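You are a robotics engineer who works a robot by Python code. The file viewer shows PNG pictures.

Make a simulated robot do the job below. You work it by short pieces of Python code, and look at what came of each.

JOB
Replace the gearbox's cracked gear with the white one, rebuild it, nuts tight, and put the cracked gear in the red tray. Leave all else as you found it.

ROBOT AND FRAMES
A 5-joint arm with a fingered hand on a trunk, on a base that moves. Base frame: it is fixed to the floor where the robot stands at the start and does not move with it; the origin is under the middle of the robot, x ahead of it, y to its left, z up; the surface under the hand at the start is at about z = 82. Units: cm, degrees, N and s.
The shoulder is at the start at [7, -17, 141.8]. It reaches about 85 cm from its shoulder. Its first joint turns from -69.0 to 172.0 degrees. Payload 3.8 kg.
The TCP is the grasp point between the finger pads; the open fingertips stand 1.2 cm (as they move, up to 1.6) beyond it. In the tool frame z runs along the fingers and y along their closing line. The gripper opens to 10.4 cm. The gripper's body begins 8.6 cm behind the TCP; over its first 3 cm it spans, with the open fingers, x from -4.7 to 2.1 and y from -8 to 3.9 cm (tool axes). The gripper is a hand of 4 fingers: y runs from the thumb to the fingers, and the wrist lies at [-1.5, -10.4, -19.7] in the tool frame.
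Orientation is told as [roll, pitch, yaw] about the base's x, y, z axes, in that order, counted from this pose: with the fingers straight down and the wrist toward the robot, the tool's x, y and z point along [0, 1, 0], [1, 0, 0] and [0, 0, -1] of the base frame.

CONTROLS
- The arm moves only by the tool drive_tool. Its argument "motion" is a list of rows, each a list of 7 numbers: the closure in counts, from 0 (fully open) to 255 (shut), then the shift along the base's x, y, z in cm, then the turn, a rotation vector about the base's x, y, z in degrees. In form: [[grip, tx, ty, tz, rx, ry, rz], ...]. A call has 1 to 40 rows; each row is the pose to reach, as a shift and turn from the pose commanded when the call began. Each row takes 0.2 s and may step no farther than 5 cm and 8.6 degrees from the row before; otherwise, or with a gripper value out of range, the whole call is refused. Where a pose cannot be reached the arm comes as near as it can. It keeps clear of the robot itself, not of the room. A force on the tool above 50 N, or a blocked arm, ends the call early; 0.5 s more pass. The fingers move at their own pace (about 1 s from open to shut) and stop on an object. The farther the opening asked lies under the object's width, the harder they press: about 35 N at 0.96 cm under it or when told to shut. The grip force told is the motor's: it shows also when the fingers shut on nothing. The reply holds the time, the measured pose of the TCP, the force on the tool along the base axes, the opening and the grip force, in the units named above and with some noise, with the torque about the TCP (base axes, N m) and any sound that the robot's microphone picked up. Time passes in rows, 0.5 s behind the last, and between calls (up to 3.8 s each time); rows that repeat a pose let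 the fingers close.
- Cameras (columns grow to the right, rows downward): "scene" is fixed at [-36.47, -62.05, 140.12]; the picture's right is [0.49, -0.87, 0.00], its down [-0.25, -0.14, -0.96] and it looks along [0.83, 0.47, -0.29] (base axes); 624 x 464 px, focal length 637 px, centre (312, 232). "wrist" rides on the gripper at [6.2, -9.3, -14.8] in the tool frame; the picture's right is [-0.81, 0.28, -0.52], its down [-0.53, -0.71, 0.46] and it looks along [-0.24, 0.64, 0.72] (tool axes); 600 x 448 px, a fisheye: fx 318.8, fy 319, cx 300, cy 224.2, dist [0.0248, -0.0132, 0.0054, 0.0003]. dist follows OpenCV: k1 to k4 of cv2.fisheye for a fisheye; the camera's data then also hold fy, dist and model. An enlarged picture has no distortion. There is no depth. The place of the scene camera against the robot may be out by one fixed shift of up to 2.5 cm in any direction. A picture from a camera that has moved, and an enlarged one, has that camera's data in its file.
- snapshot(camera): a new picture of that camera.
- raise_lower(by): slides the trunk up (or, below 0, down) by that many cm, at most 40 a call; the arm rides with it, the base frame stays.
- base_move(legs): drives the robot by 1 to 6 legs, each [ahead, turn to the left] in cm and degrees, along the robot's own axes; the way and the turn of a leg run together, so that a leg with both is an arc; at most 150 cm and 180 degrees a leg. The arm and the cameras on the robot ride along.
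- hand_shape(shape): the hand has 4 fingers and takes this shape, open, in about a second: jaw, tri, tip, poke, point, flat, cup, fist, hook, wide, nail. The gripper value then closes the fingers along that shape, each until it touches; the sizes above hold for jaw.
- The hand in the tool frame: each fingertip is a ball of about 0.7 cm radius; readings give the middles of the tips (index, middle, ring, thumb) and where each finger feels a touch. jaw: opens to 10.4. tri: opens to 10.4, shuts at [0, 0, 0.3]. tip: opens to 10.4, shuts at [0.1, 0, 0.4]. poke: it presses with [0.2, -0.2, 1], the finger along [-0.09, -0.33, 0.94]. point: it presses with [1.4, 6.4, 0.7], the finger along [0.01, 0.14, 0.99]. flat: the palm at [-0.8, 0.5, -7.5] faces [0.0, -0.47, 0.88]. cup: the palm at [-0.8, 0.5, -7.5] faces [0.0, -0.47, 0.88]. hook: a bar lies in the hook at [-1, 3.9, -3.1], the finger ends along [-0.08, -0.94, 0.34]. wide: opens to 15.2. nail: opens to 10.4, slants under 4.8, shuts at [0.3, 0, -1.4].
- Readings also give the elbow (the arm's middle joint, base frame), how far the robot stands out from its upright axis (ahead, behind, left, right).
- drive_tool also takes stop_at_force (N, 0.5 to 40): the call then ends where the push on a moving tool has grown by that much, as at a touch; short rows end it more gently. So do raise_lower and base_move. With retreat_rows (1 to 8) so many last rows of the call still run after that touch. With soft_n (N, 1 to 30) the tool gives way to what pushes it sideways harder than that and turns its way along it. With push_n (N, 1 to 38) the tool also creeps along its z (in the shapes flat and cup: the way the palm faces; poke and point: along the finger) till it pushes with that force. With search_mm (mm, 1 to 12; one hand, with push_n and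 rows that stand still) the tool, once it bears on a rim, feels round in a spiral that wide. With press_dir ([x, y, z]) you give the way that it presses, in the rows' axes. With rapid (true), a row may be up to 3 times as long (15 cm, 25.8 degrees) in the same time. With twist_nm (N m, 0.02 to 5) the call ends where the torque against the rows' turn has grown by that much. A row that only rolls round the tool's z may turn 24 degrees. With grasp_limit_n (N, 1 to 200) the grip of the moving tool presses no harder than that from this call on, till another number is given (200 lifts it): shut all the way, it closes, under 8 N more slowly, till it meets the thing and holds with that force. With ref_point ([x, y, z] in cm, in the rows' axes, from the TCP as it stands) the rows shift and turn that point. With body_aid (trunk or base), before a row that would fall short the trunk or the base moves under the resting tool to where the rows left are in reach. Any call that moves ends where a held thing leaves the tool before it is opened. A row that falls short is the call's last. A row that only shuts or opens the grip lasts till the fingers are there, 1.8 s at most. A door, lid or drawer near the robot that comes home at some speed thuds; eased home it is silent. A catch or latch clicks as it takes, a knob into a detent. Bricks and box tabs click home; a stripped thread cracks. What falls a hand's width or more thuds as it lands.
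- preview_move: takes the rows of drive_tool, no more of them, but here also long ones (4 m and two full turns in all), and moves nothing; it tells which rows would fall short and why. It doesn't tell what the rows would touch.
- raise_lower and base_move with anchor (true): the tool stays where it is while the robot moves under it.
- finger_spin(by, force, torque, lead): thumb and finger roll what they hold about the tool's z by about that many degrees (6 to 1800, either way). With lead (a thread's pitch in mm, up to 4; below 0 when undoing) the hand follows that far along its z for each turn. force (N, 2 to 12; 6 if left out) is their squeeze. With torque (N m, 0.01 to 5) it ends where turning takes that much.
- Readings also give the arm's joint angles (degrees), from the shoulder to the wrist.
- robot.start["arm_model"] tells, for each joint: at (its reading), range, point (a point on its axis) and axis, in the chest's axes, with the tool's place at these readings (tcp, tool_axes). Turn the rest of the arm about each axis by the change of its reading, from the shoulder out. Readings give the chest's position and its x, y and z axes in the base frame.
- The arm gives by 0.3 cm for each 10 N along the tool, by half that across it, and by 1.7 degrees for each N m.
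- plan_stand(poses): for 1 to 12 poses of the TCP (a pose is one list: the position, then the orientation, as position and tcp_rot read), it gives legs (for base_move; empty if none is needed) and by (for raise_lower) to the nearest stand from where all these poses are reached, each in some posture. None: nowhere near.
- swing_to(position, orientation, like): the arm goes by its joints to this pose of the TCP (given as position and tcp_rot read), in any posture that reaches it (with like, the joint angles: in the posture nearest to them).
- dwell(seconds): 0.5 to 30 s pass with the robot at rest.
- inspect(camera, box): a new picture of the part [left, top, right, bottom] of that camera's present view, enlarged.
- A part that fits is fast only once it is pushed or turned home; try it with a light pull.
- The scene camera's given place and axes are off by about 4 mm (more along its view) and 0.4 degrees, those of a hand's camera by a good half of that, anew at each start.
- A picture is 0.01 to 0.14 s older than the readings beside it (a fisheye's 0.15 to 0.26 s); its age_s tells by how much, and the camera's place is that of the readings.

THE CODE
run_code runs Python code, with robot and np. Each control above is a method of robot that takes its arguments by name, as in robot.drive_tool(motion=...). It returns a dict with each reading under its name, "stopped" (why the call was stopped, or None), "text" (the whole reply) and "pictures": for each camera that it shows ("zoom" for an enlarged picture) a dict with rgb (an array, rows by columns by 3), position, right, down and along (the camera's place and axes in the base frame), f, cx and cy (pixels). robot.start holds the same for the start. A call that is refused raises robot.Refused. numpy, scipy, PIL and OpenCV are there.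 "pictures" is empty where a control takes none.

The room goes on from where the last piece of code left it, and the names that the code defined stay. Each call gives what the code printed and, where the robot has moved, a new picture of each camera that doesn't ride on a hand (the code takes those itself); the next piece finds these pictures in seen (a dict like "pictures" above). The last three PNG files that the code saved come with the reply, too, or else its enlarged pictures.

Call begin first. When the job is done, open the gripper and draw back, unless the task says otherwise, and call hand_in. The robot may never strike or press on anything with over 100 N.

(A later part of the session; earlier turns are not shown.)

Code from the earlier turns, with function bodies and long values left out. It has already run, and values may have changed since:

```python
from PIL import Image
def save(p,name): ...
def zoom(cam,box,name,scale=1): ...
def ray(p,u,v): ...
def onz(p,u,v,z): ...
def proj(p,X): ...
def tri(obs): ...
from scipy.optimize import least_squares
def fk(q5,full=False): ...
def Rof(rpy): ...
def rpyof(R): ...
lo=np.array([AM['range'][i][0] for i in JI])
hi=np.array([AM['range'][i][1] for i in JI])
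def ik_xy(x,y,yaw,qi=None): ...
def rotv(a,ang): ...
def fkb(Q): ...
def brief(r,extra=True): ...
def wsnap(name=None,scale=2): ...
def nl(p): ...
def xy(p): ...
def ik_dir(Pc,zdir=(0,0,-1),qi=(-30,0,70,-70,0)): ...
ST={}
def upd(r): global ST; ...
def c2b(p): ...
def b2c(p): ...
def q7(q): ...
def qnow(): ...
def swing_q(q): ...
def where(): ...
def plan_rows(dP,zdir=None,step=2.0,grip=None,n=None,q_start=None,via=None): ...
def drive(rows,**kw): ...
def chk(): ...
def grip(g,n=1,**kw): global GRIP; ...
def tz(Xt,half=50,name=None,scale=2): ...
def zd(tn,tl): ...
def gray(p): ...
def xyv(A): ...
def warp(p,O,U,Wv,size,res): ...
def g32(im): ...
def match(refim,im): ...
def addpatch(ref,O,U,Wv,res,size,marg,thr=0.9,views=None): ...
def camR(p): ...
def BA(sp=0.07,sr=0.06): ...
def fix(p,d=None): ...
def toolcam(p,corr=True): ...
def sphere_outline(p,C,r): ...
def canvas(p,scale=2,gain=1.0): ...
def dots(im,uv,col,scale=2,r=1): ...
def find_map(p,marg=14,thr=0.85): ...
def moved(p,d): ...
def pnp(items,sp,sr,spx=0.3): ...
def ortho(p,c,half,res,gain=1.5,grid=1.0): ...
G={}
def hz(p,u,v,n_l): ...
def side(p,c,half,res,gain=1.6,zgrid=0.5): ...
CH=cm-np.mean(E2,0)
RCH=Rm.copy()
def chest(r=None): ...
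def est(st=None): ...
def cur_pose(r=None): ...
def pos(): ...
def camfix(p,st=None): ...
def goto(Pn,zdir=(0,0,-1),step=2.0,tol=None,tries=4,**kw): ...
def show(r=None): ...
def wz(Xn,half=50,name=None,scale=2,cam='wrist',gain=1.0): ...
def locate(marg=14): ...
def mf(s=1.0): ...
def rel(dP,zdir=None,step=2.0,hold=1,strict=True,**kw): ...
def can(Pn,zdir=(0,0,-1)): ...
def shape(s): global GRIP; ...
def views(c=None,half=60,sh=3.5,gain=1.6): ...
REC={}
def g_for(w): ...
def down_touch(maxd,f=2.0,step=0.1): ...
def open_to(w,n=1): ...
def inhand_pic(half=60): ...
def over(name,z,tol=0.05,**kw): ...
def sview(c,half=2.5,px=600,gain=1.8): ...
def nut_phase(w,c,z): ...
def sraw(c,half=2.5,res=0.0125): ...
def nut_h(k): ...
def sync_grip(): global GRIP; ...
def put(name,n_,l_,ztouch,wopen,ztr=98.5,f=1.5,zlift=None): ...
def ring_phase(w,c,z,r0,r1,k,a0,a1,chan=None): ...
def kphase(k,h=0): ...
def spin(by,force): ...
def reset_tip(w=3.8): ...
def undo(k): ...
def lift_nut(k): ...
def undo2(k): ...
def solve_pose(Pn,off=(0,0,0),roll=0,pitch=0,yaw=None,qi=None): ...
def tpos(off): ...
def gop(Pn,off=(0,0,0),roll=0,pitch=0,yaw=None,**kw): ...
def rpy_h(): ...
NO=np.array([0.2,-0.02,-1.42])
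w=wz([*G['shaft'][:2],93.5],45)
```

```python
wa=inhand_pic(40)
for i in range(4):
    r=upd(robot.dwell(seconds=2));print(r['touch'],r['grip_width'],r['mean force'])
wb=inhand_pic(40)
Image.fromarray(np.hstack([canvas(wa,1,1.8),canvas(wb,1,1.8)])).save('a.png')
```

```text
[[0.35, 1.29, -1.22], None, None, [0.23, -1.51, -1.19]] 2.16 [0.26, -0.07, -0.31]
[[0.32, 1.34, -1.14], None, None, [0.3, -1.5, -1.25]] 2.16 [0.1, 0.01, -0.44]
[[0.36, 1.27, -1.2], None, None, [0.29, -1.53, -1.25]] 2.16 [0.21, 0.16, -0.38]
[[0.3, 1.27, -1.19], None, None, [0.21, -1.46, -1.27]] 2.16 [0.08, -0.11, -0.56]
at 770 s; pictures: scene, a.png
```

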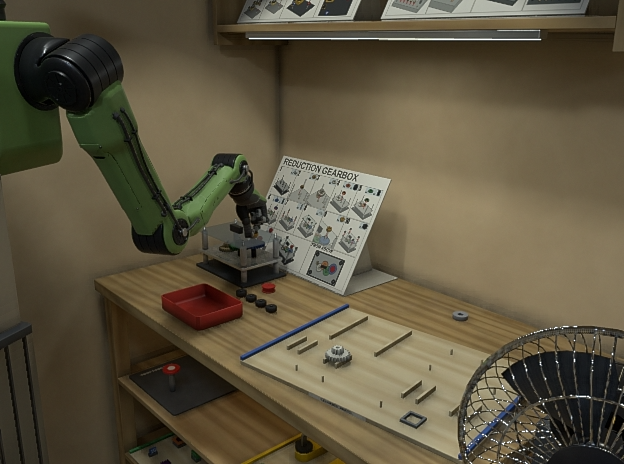

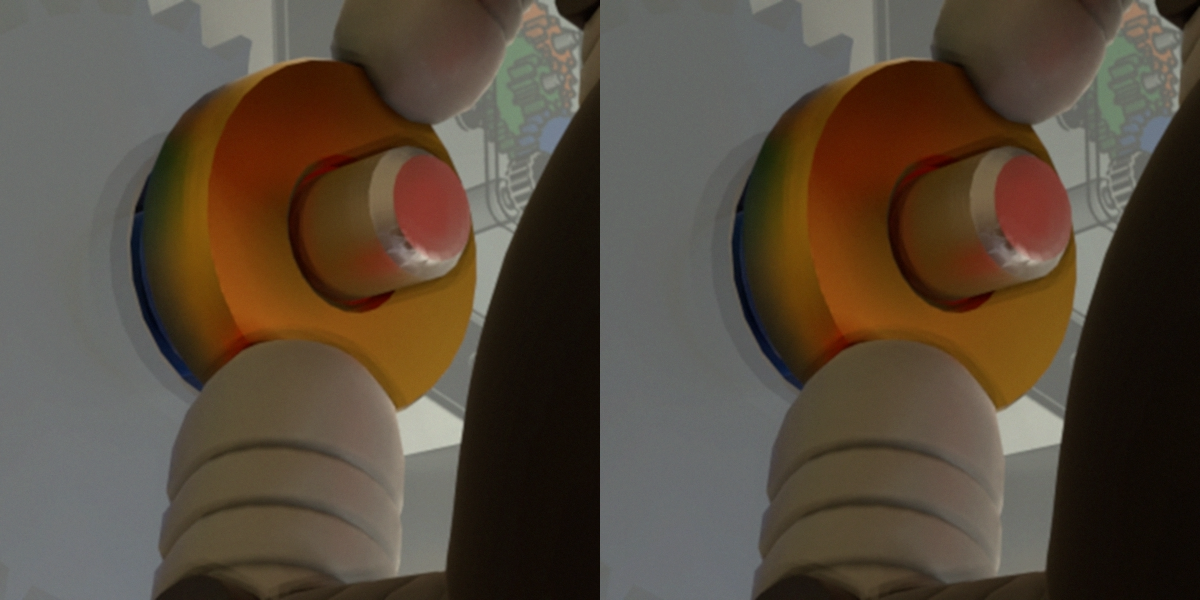

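```python
for i in range(3):
    p=tpos(NO);r=gop([76.83,54.93,p[2]+0.85],NO,roll=12,step=0.1,hold=0,stop_at_force=3);show()
    if r.get('stopped'): break
views([*G['shaft'][:2],95]);
```

```text
t=772.4 nl=[77.09 54.53 93.4 ] read=[77.12 54.5  93.4 ] rp=[-12.    0.3] yawT=37.7 F(nlz)=[-0.5 -0.7 -1.2] M=[0.02 0.04 0.  ] w=2.1 gf=6.2  {'touch': [[0.27, 1.32, -1.13], None, None, [0.32, -1.52, -0.82]]}
t=774.4 nl=[77.2  54.5  94.23] read=[77.21 54.46 94.26] rp=[-12.1   0.2] yawT=37.6 F(nlz)=[-0.4  0.4 -0.5] M=[ 0.   -0.01 -0.01] w=2.07 gf=5.8  {'touch': [[0.33, 1.33, -1.04], None, None, [0.27, -1.48, -0.82]]}
t=776.6 nl=[77.14 54.64 95.17] read=[77.18 54.59 95.18] rp=[-12.1  -0.3] yawT=37.6 F(nlz)=[-0.3 -0.2 -1.2] M=[ 0.02  0.02 -0.01] w=2.07 gf=6.6  {'touch': [[0.35, 1.34, -1.03], None, None, [0.36, -1.53, -0.83]]}
at 777 s; pictures: scene, a.png
```

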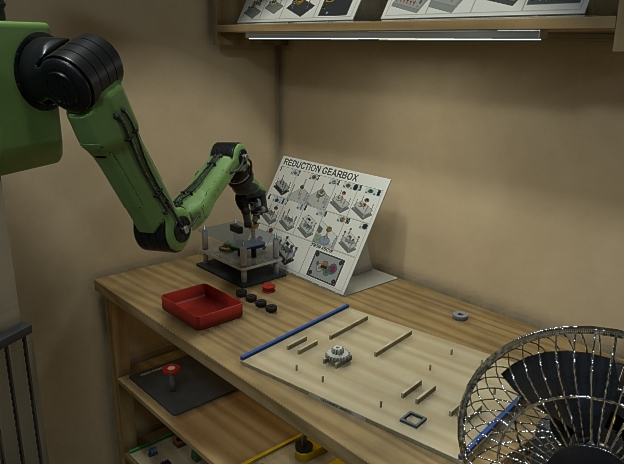

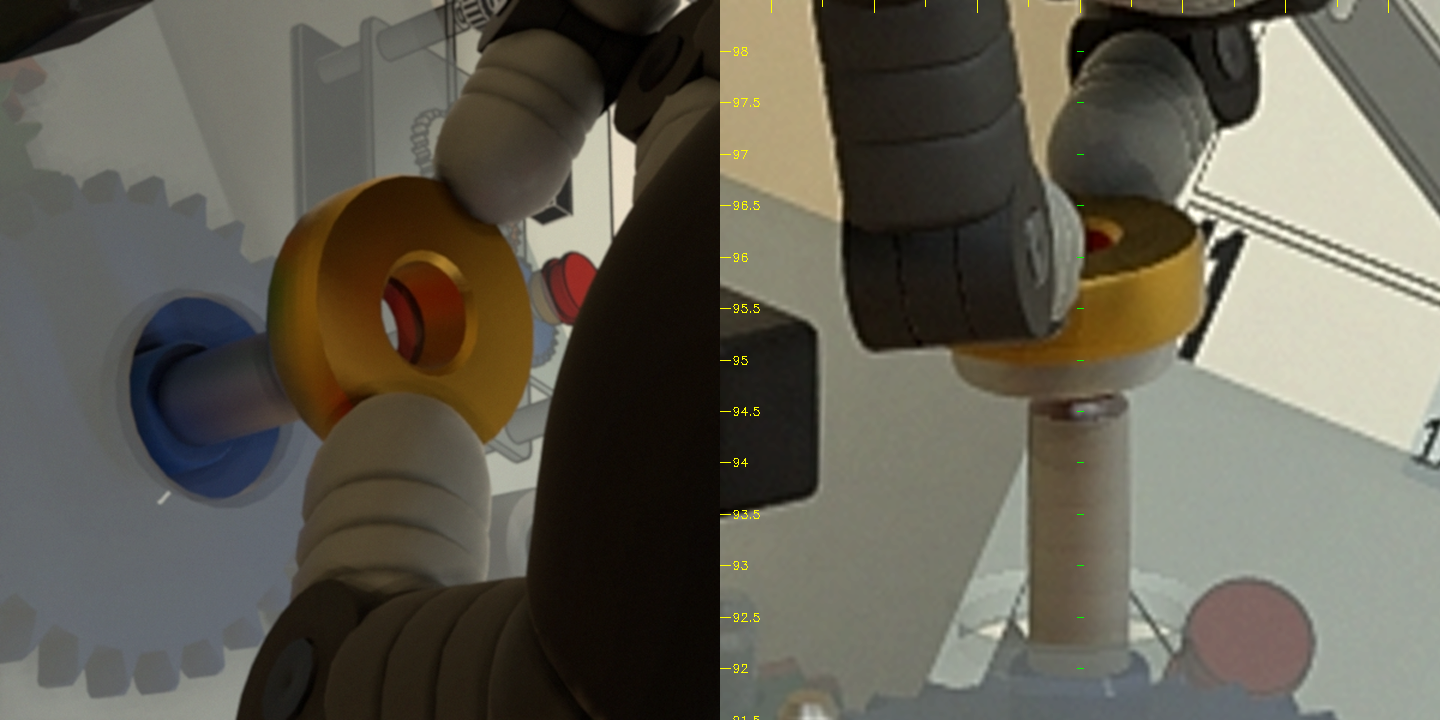

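```python
p=tpos(NO);gop([p[0],p[1],p[2]+0.3],NO,roll=12,step=0.15)
p=tpos(NO);r=gop([72.7,55.0,p[2]],NO,roll=12,step=0.3);show()
r=gop([72.7,55.0,94.7],NO,roll=12,step=0.25,stop_at_force=2);show()
r=down_touch(0.9,1.5);show();print(tpos(NO),mf(0.6))
views([72.7,55,93.5]);
```

```text
t=780.6 nl=[73.04 54.55 95.46] read=[73.09 54.56 95.54] rp=[-11.7   0.4] yawT=40.1 F(nlz)=[-0.1 -0.1 -1. ] M=[0.   0.02 0.  ] w=2.07 gf=5.7  {'touch': [[0.33, 1.29, -1.04], None, None, [0.28, -1.54, -0.85]]}
t=782.8 nl=[73.12 54.7  93.4 ] read=[73.06 54.69 93.29] rp=[-12.2  -0.2] yawT=40.9 F(nlz)=[0.8 0.2 0. ] M=[ 0.01 -0.03 -0.02] w=2.07 gf=6.3  {'touch': [[0.27, 1.36, -1.02], None, None, [0.29, -1.53, -0.89]]}
t=784.8 nl=[73.07 54.67 92.89] read=[73.15 54.73 92.98] rp=[-12.2  -0.1] yawT=40.9 F(nlz)=[0.1 0.3 0.1] M=[-0.03 -0.02  0.02] w=2.07 gf=6.0 STOP: stopped in row 7: the force on the tool changed by as much as was asked; the commanded pose now lies on the row's line, as far along as the tool got {'touch': [[0.28, 1.34, -1.01], None, None, [0.31, -1.57, -0.76]], 'stopped in row 7': "the force on the tool changed by as much as was asked; the commanded pose now lies on the row's line, as far along as the tool got"}
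[72.732 55.033 94.238] [-0.073  0.207 -0.19 ]
at 785 s; pictures: scene, a.png
```

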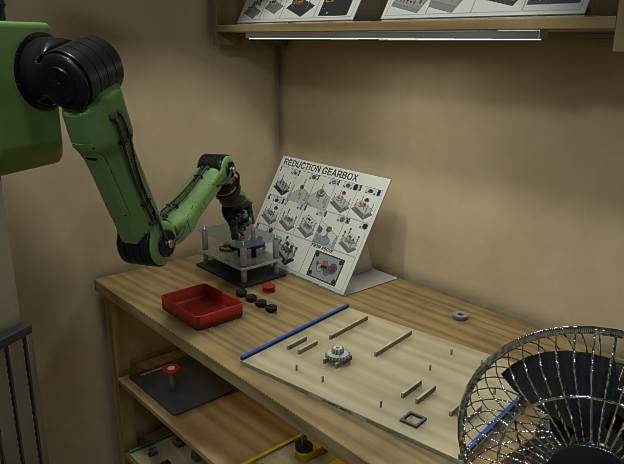

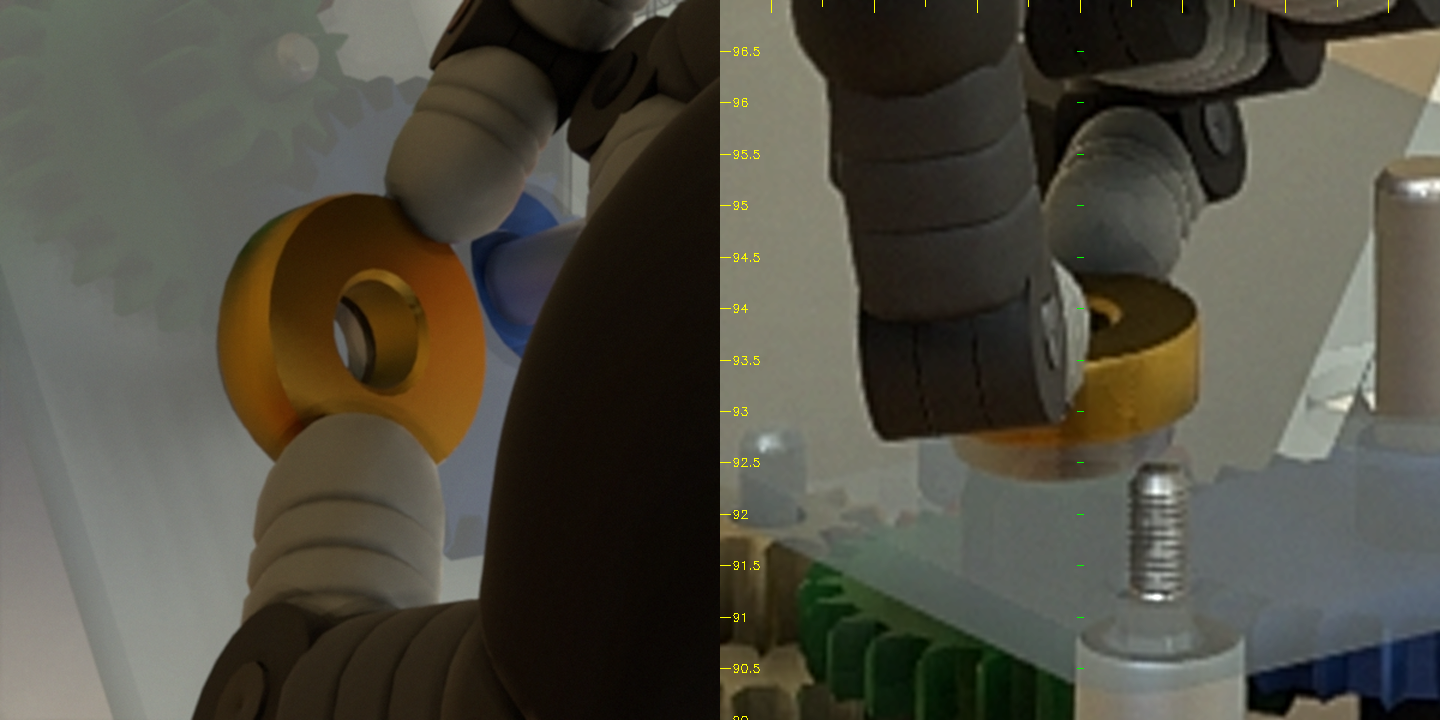

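```python
grip(158,2);show();rel([0,0,4],step=0.7)
w=wz([72.7,55,93.9],45);Image.fromarray(ortho(w,[72.7,55,93.92],2,0.008,2)).save('b.png')
shape('tip');open_to(4.0,2)
TO=np.array([0,-0.04,0.33])
w2_=wz([72.7,55,93.9],45)
views([72.7,55,93.5]);
```

```text
t=787.0 nl=[73.09 54.68 92.96] read=[73.11 54.74 92.97] rp=[-12.2  -0.2] yawT=40.9 F(nlz)=[0.9 0.3 0.6] M=[-0.01  0.01 -0.02] w=4.1 gf=0.1  {'mean force': [-0.16, -0.19, 0.22]}
at 791 s; pictures: scene, b.png, a.png
```

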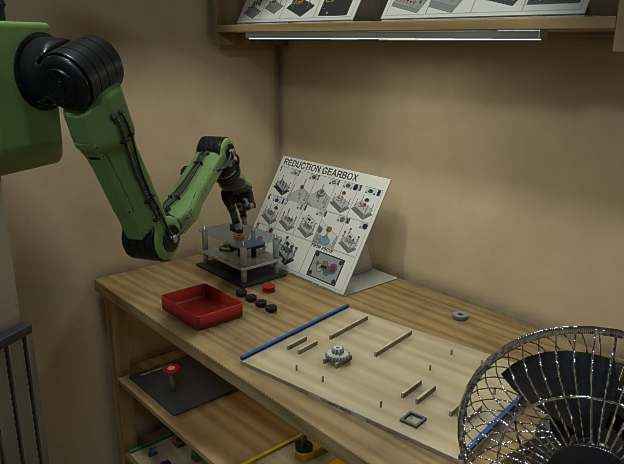

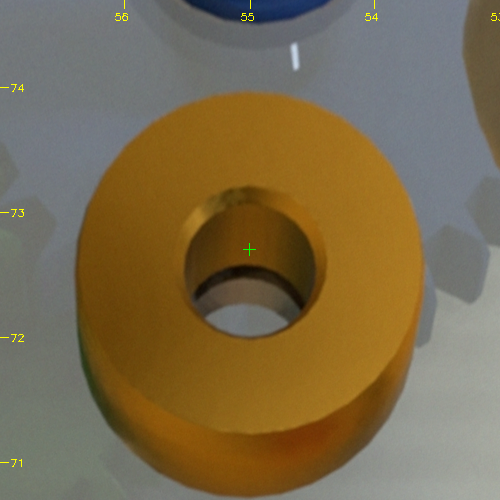

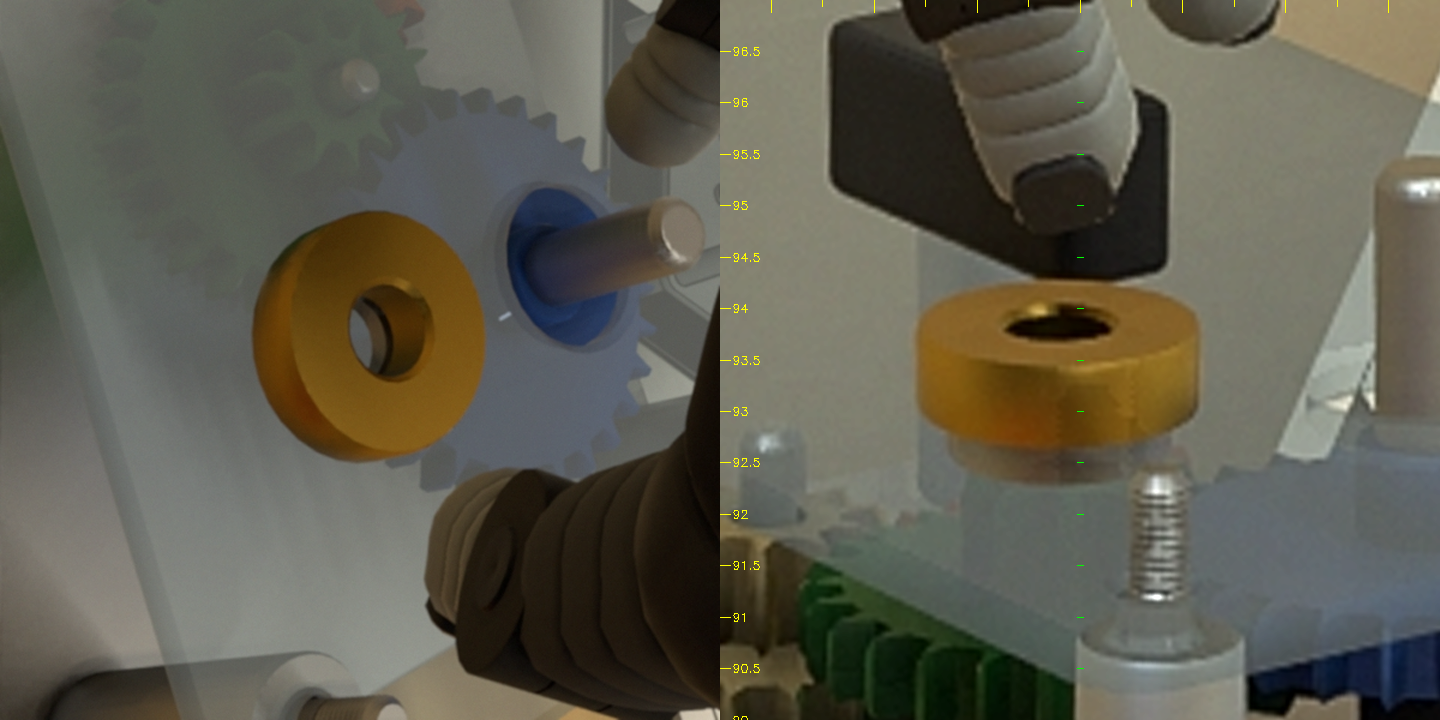

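```python
gop([72.55,55.03,95.2],TO,roll=6,tol=0.06);gop([72.55,55.03,93.58],TO,roll=6,tol=0.05,step=0.4,stop_at_force=2.5);show();print(tpos(TO))
r=grip(255,1,grasp_limit_n=9);show()
r=rel([0,0,1.0],step=0.2);show()
T=[canvas(inhand_pic(50),1,1.8)]
if r['touch'][0] and r['touch'][3] and r['touch'][3][2]<0.45:
    rel([0,0,3],step=1)
    gop([73.5,39,97.5],TO,roll=6,step=1.5);gop([73.5,39,83.6],TO,roll=6,tol=0.1,step=1.5)
    r=down_touch(1.2,1.8);show();REC['bush']['put']=tpos(TO);print(tpos(TO))
    T.append(sview(tpos(TO)))
Image.fromarray(np.hstack(T)).save('a.png')
```

```text
t=794.7 nl=[72.61 55.07 93.87] read=[72.62 55.14 93.91] rp=[-6.   0.4] yawT=33.0 F(nlz)=[ 0.1 -0.1  0.6] M=[-0.02 -0.01  0.01] w=4.06 gf=0.0  
[72.591 55.021 93.538]
t=796.2 nl=[72.64 55.1  93.88] read=[72.62 55.14 93.9 ] rp=[-5.9  0.3] yawT=32.9 F(nlz)=[ 0.4 -0.1 -0.5] M=[ 0.03 -0.02 -0.03] w=2.39 gf=8.6  {'mean force': [-0.06, 0.03, 0.59], 'touch': [[0.0, 1.57, 0.41], None, None, [0.01, -1.35, 0.33]]}
t=797.6 nl=[72.64 55.01 94.84] read=[72.73 55.01 94.85] rp=[-6.   0.4] yawT=32.8 F(nlz)=[-0.5  0.3 -0.9] M=[-0.    0.01 -0.02] w=2.4 gf=9.6  {'touch': [[0.04, 1.43, 0.46], None, None, [0.05, -1.34, 0.26]]}
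t=806.8 nl=[73.57 39.08 83.25] read=[73.6  39.05 83.35] rp=[-6.1 -0.1] yawT=9.2 F(nlz)=[-0.  -0.8 -0.6] M=[-0.01  0.06  0.  ] w=2.37 gf=9.3 STOP: stopped in row 10: the force on the tool changed by as much as was asked; the commanded pose now lies on the row's line, as far along as the tool got {'touch': [[0.08, 1.38, 0.47], None, None, [-0.02, -1.43, 0.44]], 'stopped in row 10': "the force on the tool changed by as much as was asked; the commanded pose now lies on the row's line, as far along as the tool got"}
[73.532 39.043 82.921]
at 807 s; pictures: scene, a.png
```

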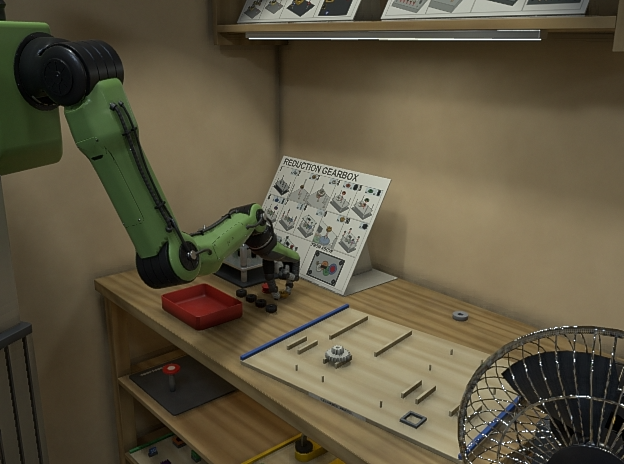

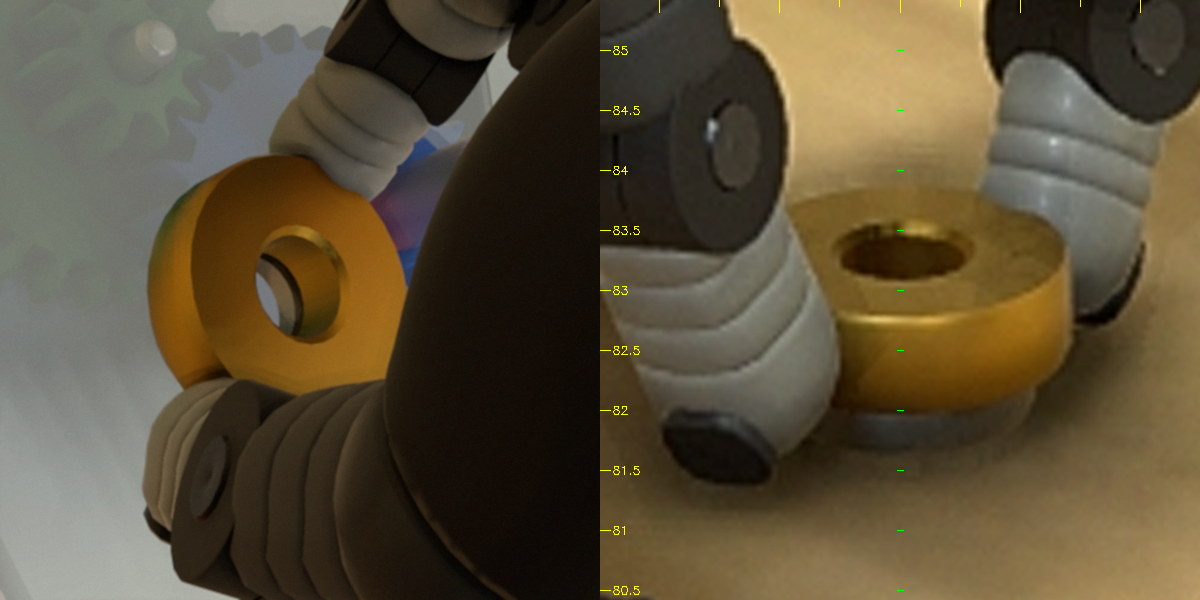

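```python
open_to(4.0,2);rel([0,0,2.5],step=0.7);goto([73.5,39,98.5]);goto([74,50,101],hold=2);upd(robot.dwell(seconds=0.5));print(locate())
wA=wz([76,60,92.6],125);wH=wz([76,61,94],50)
goto([80,57,101],zd(-15,0),hold=2);upd(robot.dwell(seconds=0.5));show()
wB=wz([76,60,92.6],135);wH2=wz([76,61,94],50)
Image.fromarray(np.hstack([ortho(wH,[76,61.2,94.35],3,0.01,2.5),ortho(wH2,[76,61.2,94.35],3,0.01,2.5),sview([75.95,61.2,93.5],3)])).save('a.png')
Image.fromarray(ortho(wB,[76,60,92.6],11.5,0.02,1.8)).save('b.png')
for z in (93.8,96,99):
    P,zz,q,B=solve_pose([75.95,60.6,z],TO,yaw=0.2);print(z,P,q,np.degrees(np.arcsin(-B[2,0])))
```

```text
(array([-0.003,  0.021, -0.002,  0.082, -0.004, -0.033]), np.float64(0.06140311459826585), 71)
t=815.8 nl=[ 80.03  56.98 100.9 ] read=[ 79.86  56.96 100.94] rp=[ 2.8 15.2] yawT=11.3 F(nlz)=[ 0.1  0.3 -0.5] M=[ 0.01 -0.01  0.01] w=4.19 gf=0.0  {'mean force': [0.02, -0.12, 0.32]}
93.8 [75.99  60.475 94.106] [ 20.391   0.497  90.776 -68.858  34.863] -22.206363299987256
96 [75.99  60.476 96.306] [ 21.506   0.508  93.688 -72.895  34.845] -22.184788101958006
99 [75.99  60.476 99.306] [ 23.408   0.521  97.168 -78.29   34.817] -22.15622530916625
at 816 s; pictures: scene, a.png, b.png
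```

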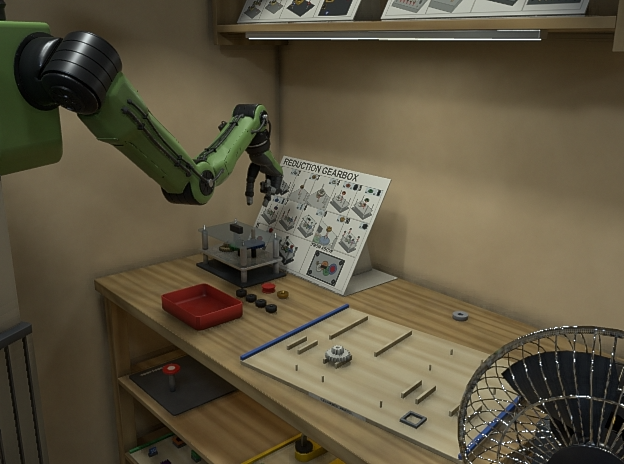

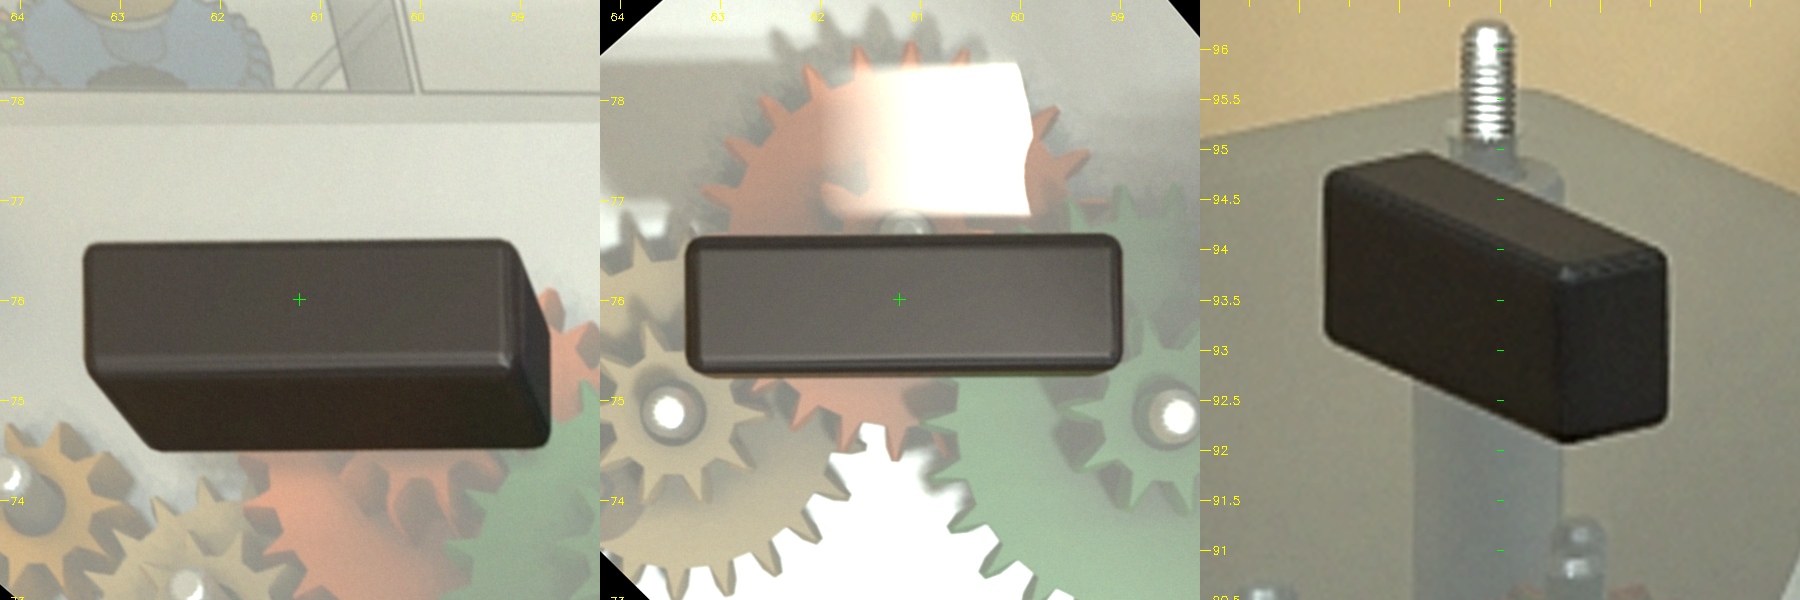

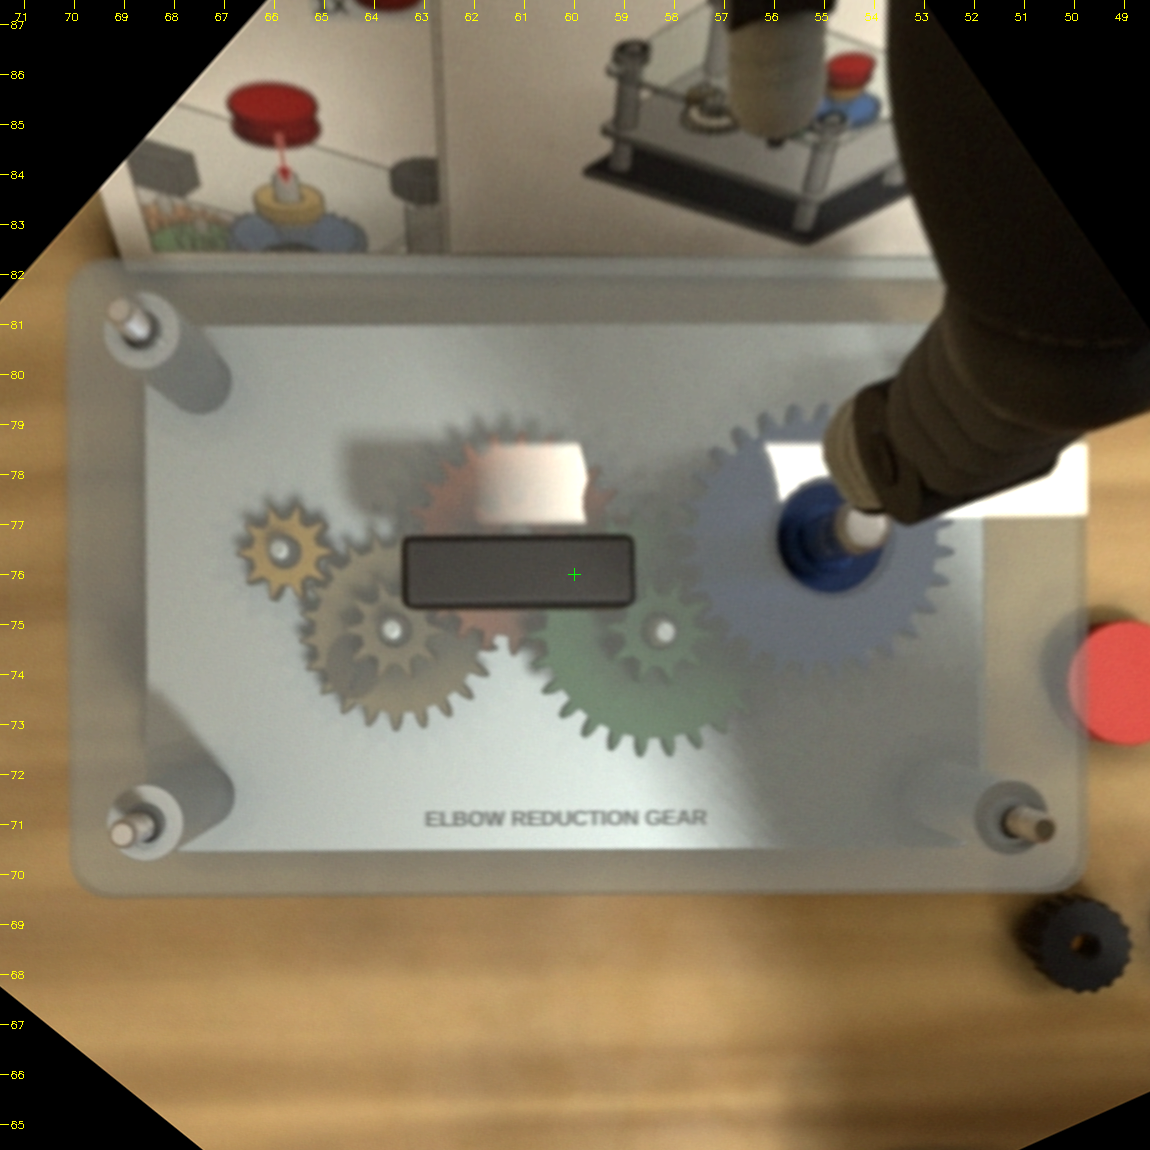

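```python
goto([76,58,100]);shape('tri');open_to(3.0,2)
CY=0.4
HC=np.array([75.95,60.7,93.92])
gop(HC+[0,0,4],TO,yaw=CY,tol=0.1);show()
gop(HC+[0,0,1.6],TO,yaw=CY,tol=0.05,step=0.6,stop_at_force=2.5);show()
gop(HC,TO,yaw=CY,tol=0.05,step=0.2,stop_at_force=2.5);show();print(tpos(TO),rpy_h(),ST['fingertips'])
views(HC,half=70,sh=5);
```

```text
t=822.5 nl=[75.96 60.59 98.25] read=[76.02 60.59 98.29] rp=[22.2  0.3] yawT=0.2 F(nlz)=[ 0.2 -1.2 -0.5] M=[-0.01 -0.03  0.02] w=3.1 gf=0.0  
t=826.5 nl=[76.03 60.6  95.86] read=[76.02 60.53 95.77] rp=[22.1  0.1] yawT=0.4 F(nlz)=[0.9 0.4 0.2] M=[ 0.   -0.01 -0.01] w=3.1 gf=0.0  
t=828.7 nl=[76.01 60.59 94.24] read=[76.13 60.63 94.33] rp=[22.4 -0.2] yawT=0.3 F(nlz)=[ 1.2 -0.2  0. ] M=[-0.02  0.02  0.02] w=3.1 gf=0.0  
[75.971 60.72  93.936] [-22.38  -0.24   0.28] [[0.81, 2.31, 0.4], [-0.88, 2.37, 0.43], [-2.46, -0.72, -5.48], [0.06, -2.38, 0.31]]
at 829 s; pictures: scene, a.png
```

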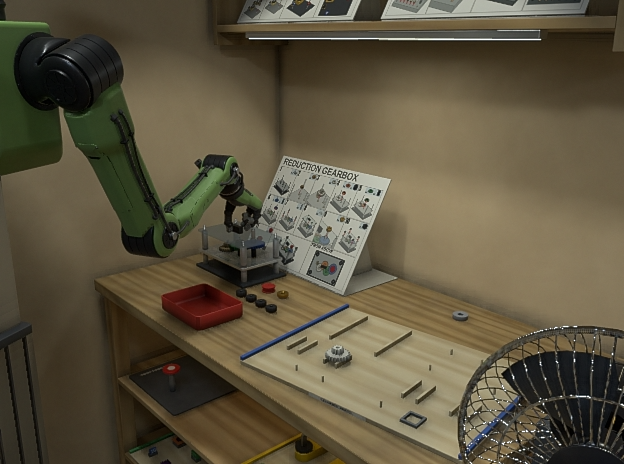

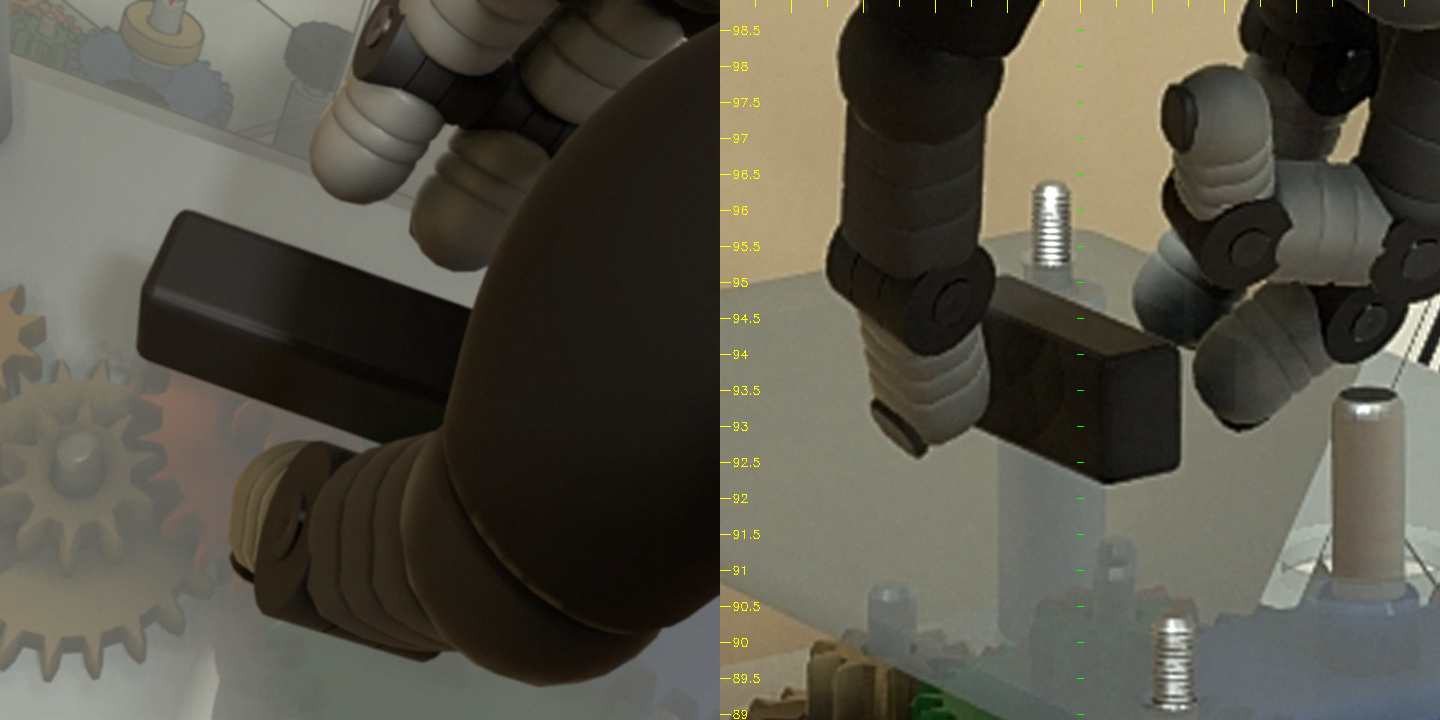

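```python
r=grip(255,1,grasp_limit_n=20);show();print(mf(0.8),ST['fingertips'],tpos(TO),rpy_h())
REC['cover']=dict(p=tpos(TO),q=qnow(),rpy=rpy_h(),w=wz(HC,70),R=est()[1],T=est()[0],wide=wz([76,62,92.6],150))
r=rel([0,0,0.6],step=0.1,hold=0,stop_at_force=6);show();print(mf(0.8))
wz([76,60,91.5],39,'a.png',cam='scene',gain=1.5);
```

```text
t=830.4 nl=[75.97 60.58 94.17] read=[76.15 60.62 94.28] rp=[22.4 -0.2] yawT=0.3 F(nlz)=[ 0.8 -0.7  0.1] M=[ 0.01  0.   -0.01] w=0.84 gf=19.7  {'mean force': [0.4, -0.08, 0.13], 'touch': [[0.87, 0.7, 0.48], [-0.77, 0.76, 0.37], None, [-0.05, -0.69, 0.31]]}
[ 0.376 -0.133  0.12 ] [[0.85, 1.12, 0.39], [-0.76, 1.1, 0.43], [-2.45, -0.5, -6.49], [0.03, -1.28, 0.19]] [75.935 60.701 93.863] [-22.38  -0.24   0.28]
t=832.7 nl=[76.01 60.6  94.79] read=[75.97 60.61 94.86] rp=[22.4 -0.3] yawT=0.3 F(nlz)=[ 1.1 -0.1 -1.9] M=[ 0.02 -0.   -0.05] w=0.81 gf=19.9  {'touch': [[0.86, 0.69, 0.34], [-0.76, 0.7, 0.31], None, [0.03, -0.71, 0.34]]}
[ 0.095 -0.39  -1.62 ]
at 834 s; pictures: scene, a.png
```

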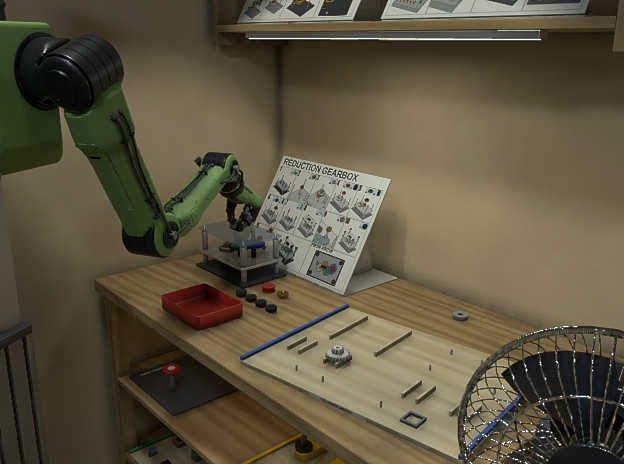

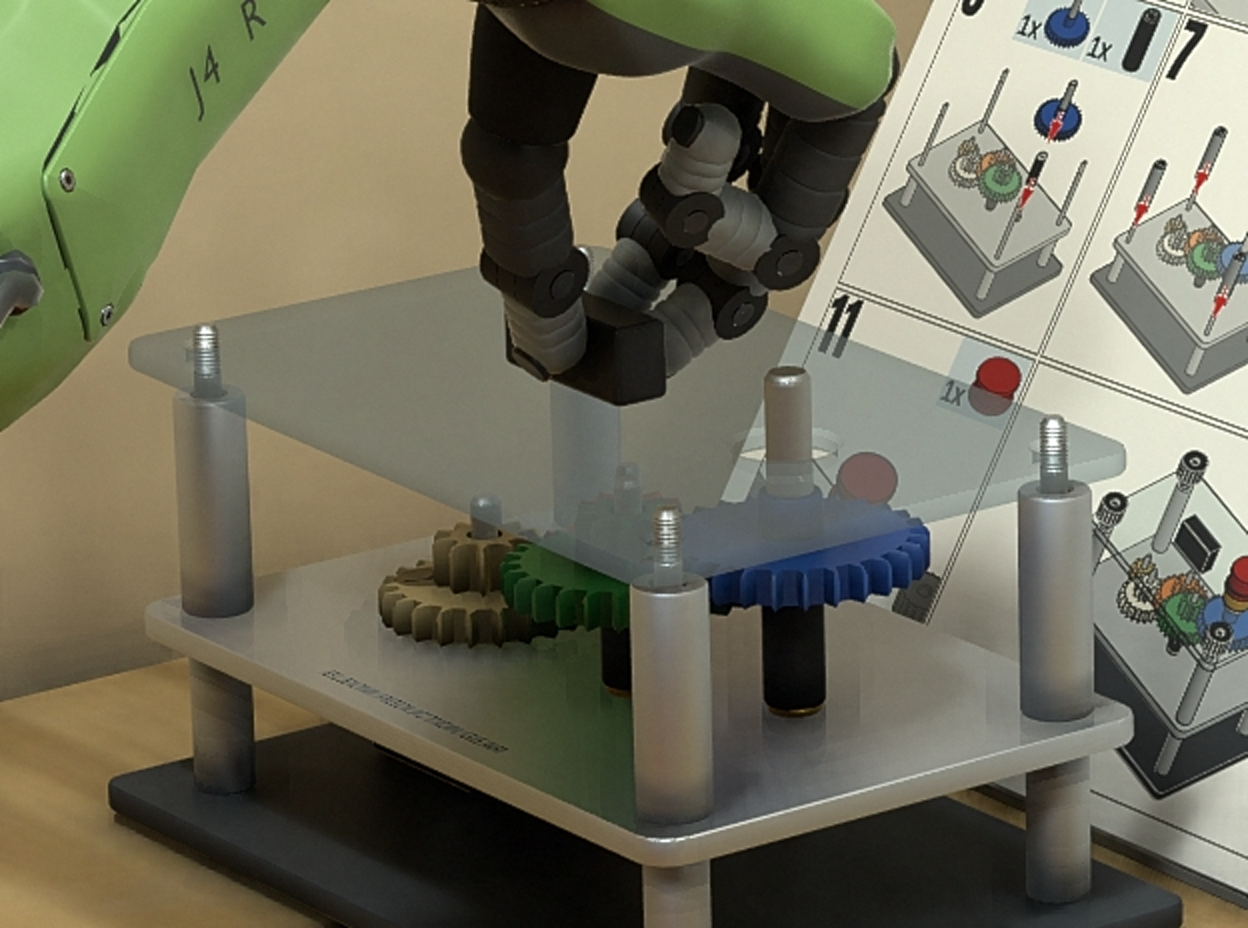

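```python
def holepics(dz):
    return [wz([*G[k][:2],92.6+dz],30) for k in ('FL','BL')]
REC['cover']['h06']=(holepics(0.6),tpos(TO),rpy_h())
r=rel([0,0,1.5],step=0.15,hold=1,stop_at_force=5);show();print(tpos(TO),rpy_h())
REC['cover']['h21']=(holepics(2.1),tpos(TO),rpy_h());REC['cover']['s21']=wz([76,60,92.5],39,cam='scene');REC['cover']['w21']=wz([76,62,94.7],150)
r=rel([0,0,3.0],step=0.5);show();print(mf(0.6))
Image.fromarray(np.vstack([np.hstack([canvas(p,1,1.5) for p in REC['cover'][k][0]]) for k in ('h06','h21')])).save('a.png')
Image.fromarray(canvas(REC['cover']['w21'],2,1.5)).save('b.png')
```

```text
t=835.9 nl=[75.9  60.65 96.23] read=[76.03 60.57 96.11] rp=[22.4 -0.2] yawT=0.4 F(nlz)=[ 1.4 -2.6 -2.1] M=[ 0.02  0.02 -0.03] w=0.75 gf=20.4  {'touch': [[0.95, 0.82, 0.38], [-1.02, 0.72, 0.4], None, [-0.05, -0.65, 0.26]]}
[75.862 60.78  95.929] [-22.41  -0.22   0.39]
t=837.5 nl=[75.99 60.61 99.39] read=[76.   60.56 99.46] rp=[22.4 -0.3] yawT=0.3 F(nlz)=[ 0.5 -0.1 -1.7] M=[ 0.02 -0.02  0.01] w=0.79 gf=20.2  {'touch': [[0.91, 0.77, 0.39], [-0.98, 0.72, 0.45], None, [0.0, -0.7, 0.29]]}
[-0.332  0.159 -1.46 ]
at 838 s; pictures: scene, a.png, b.png
```

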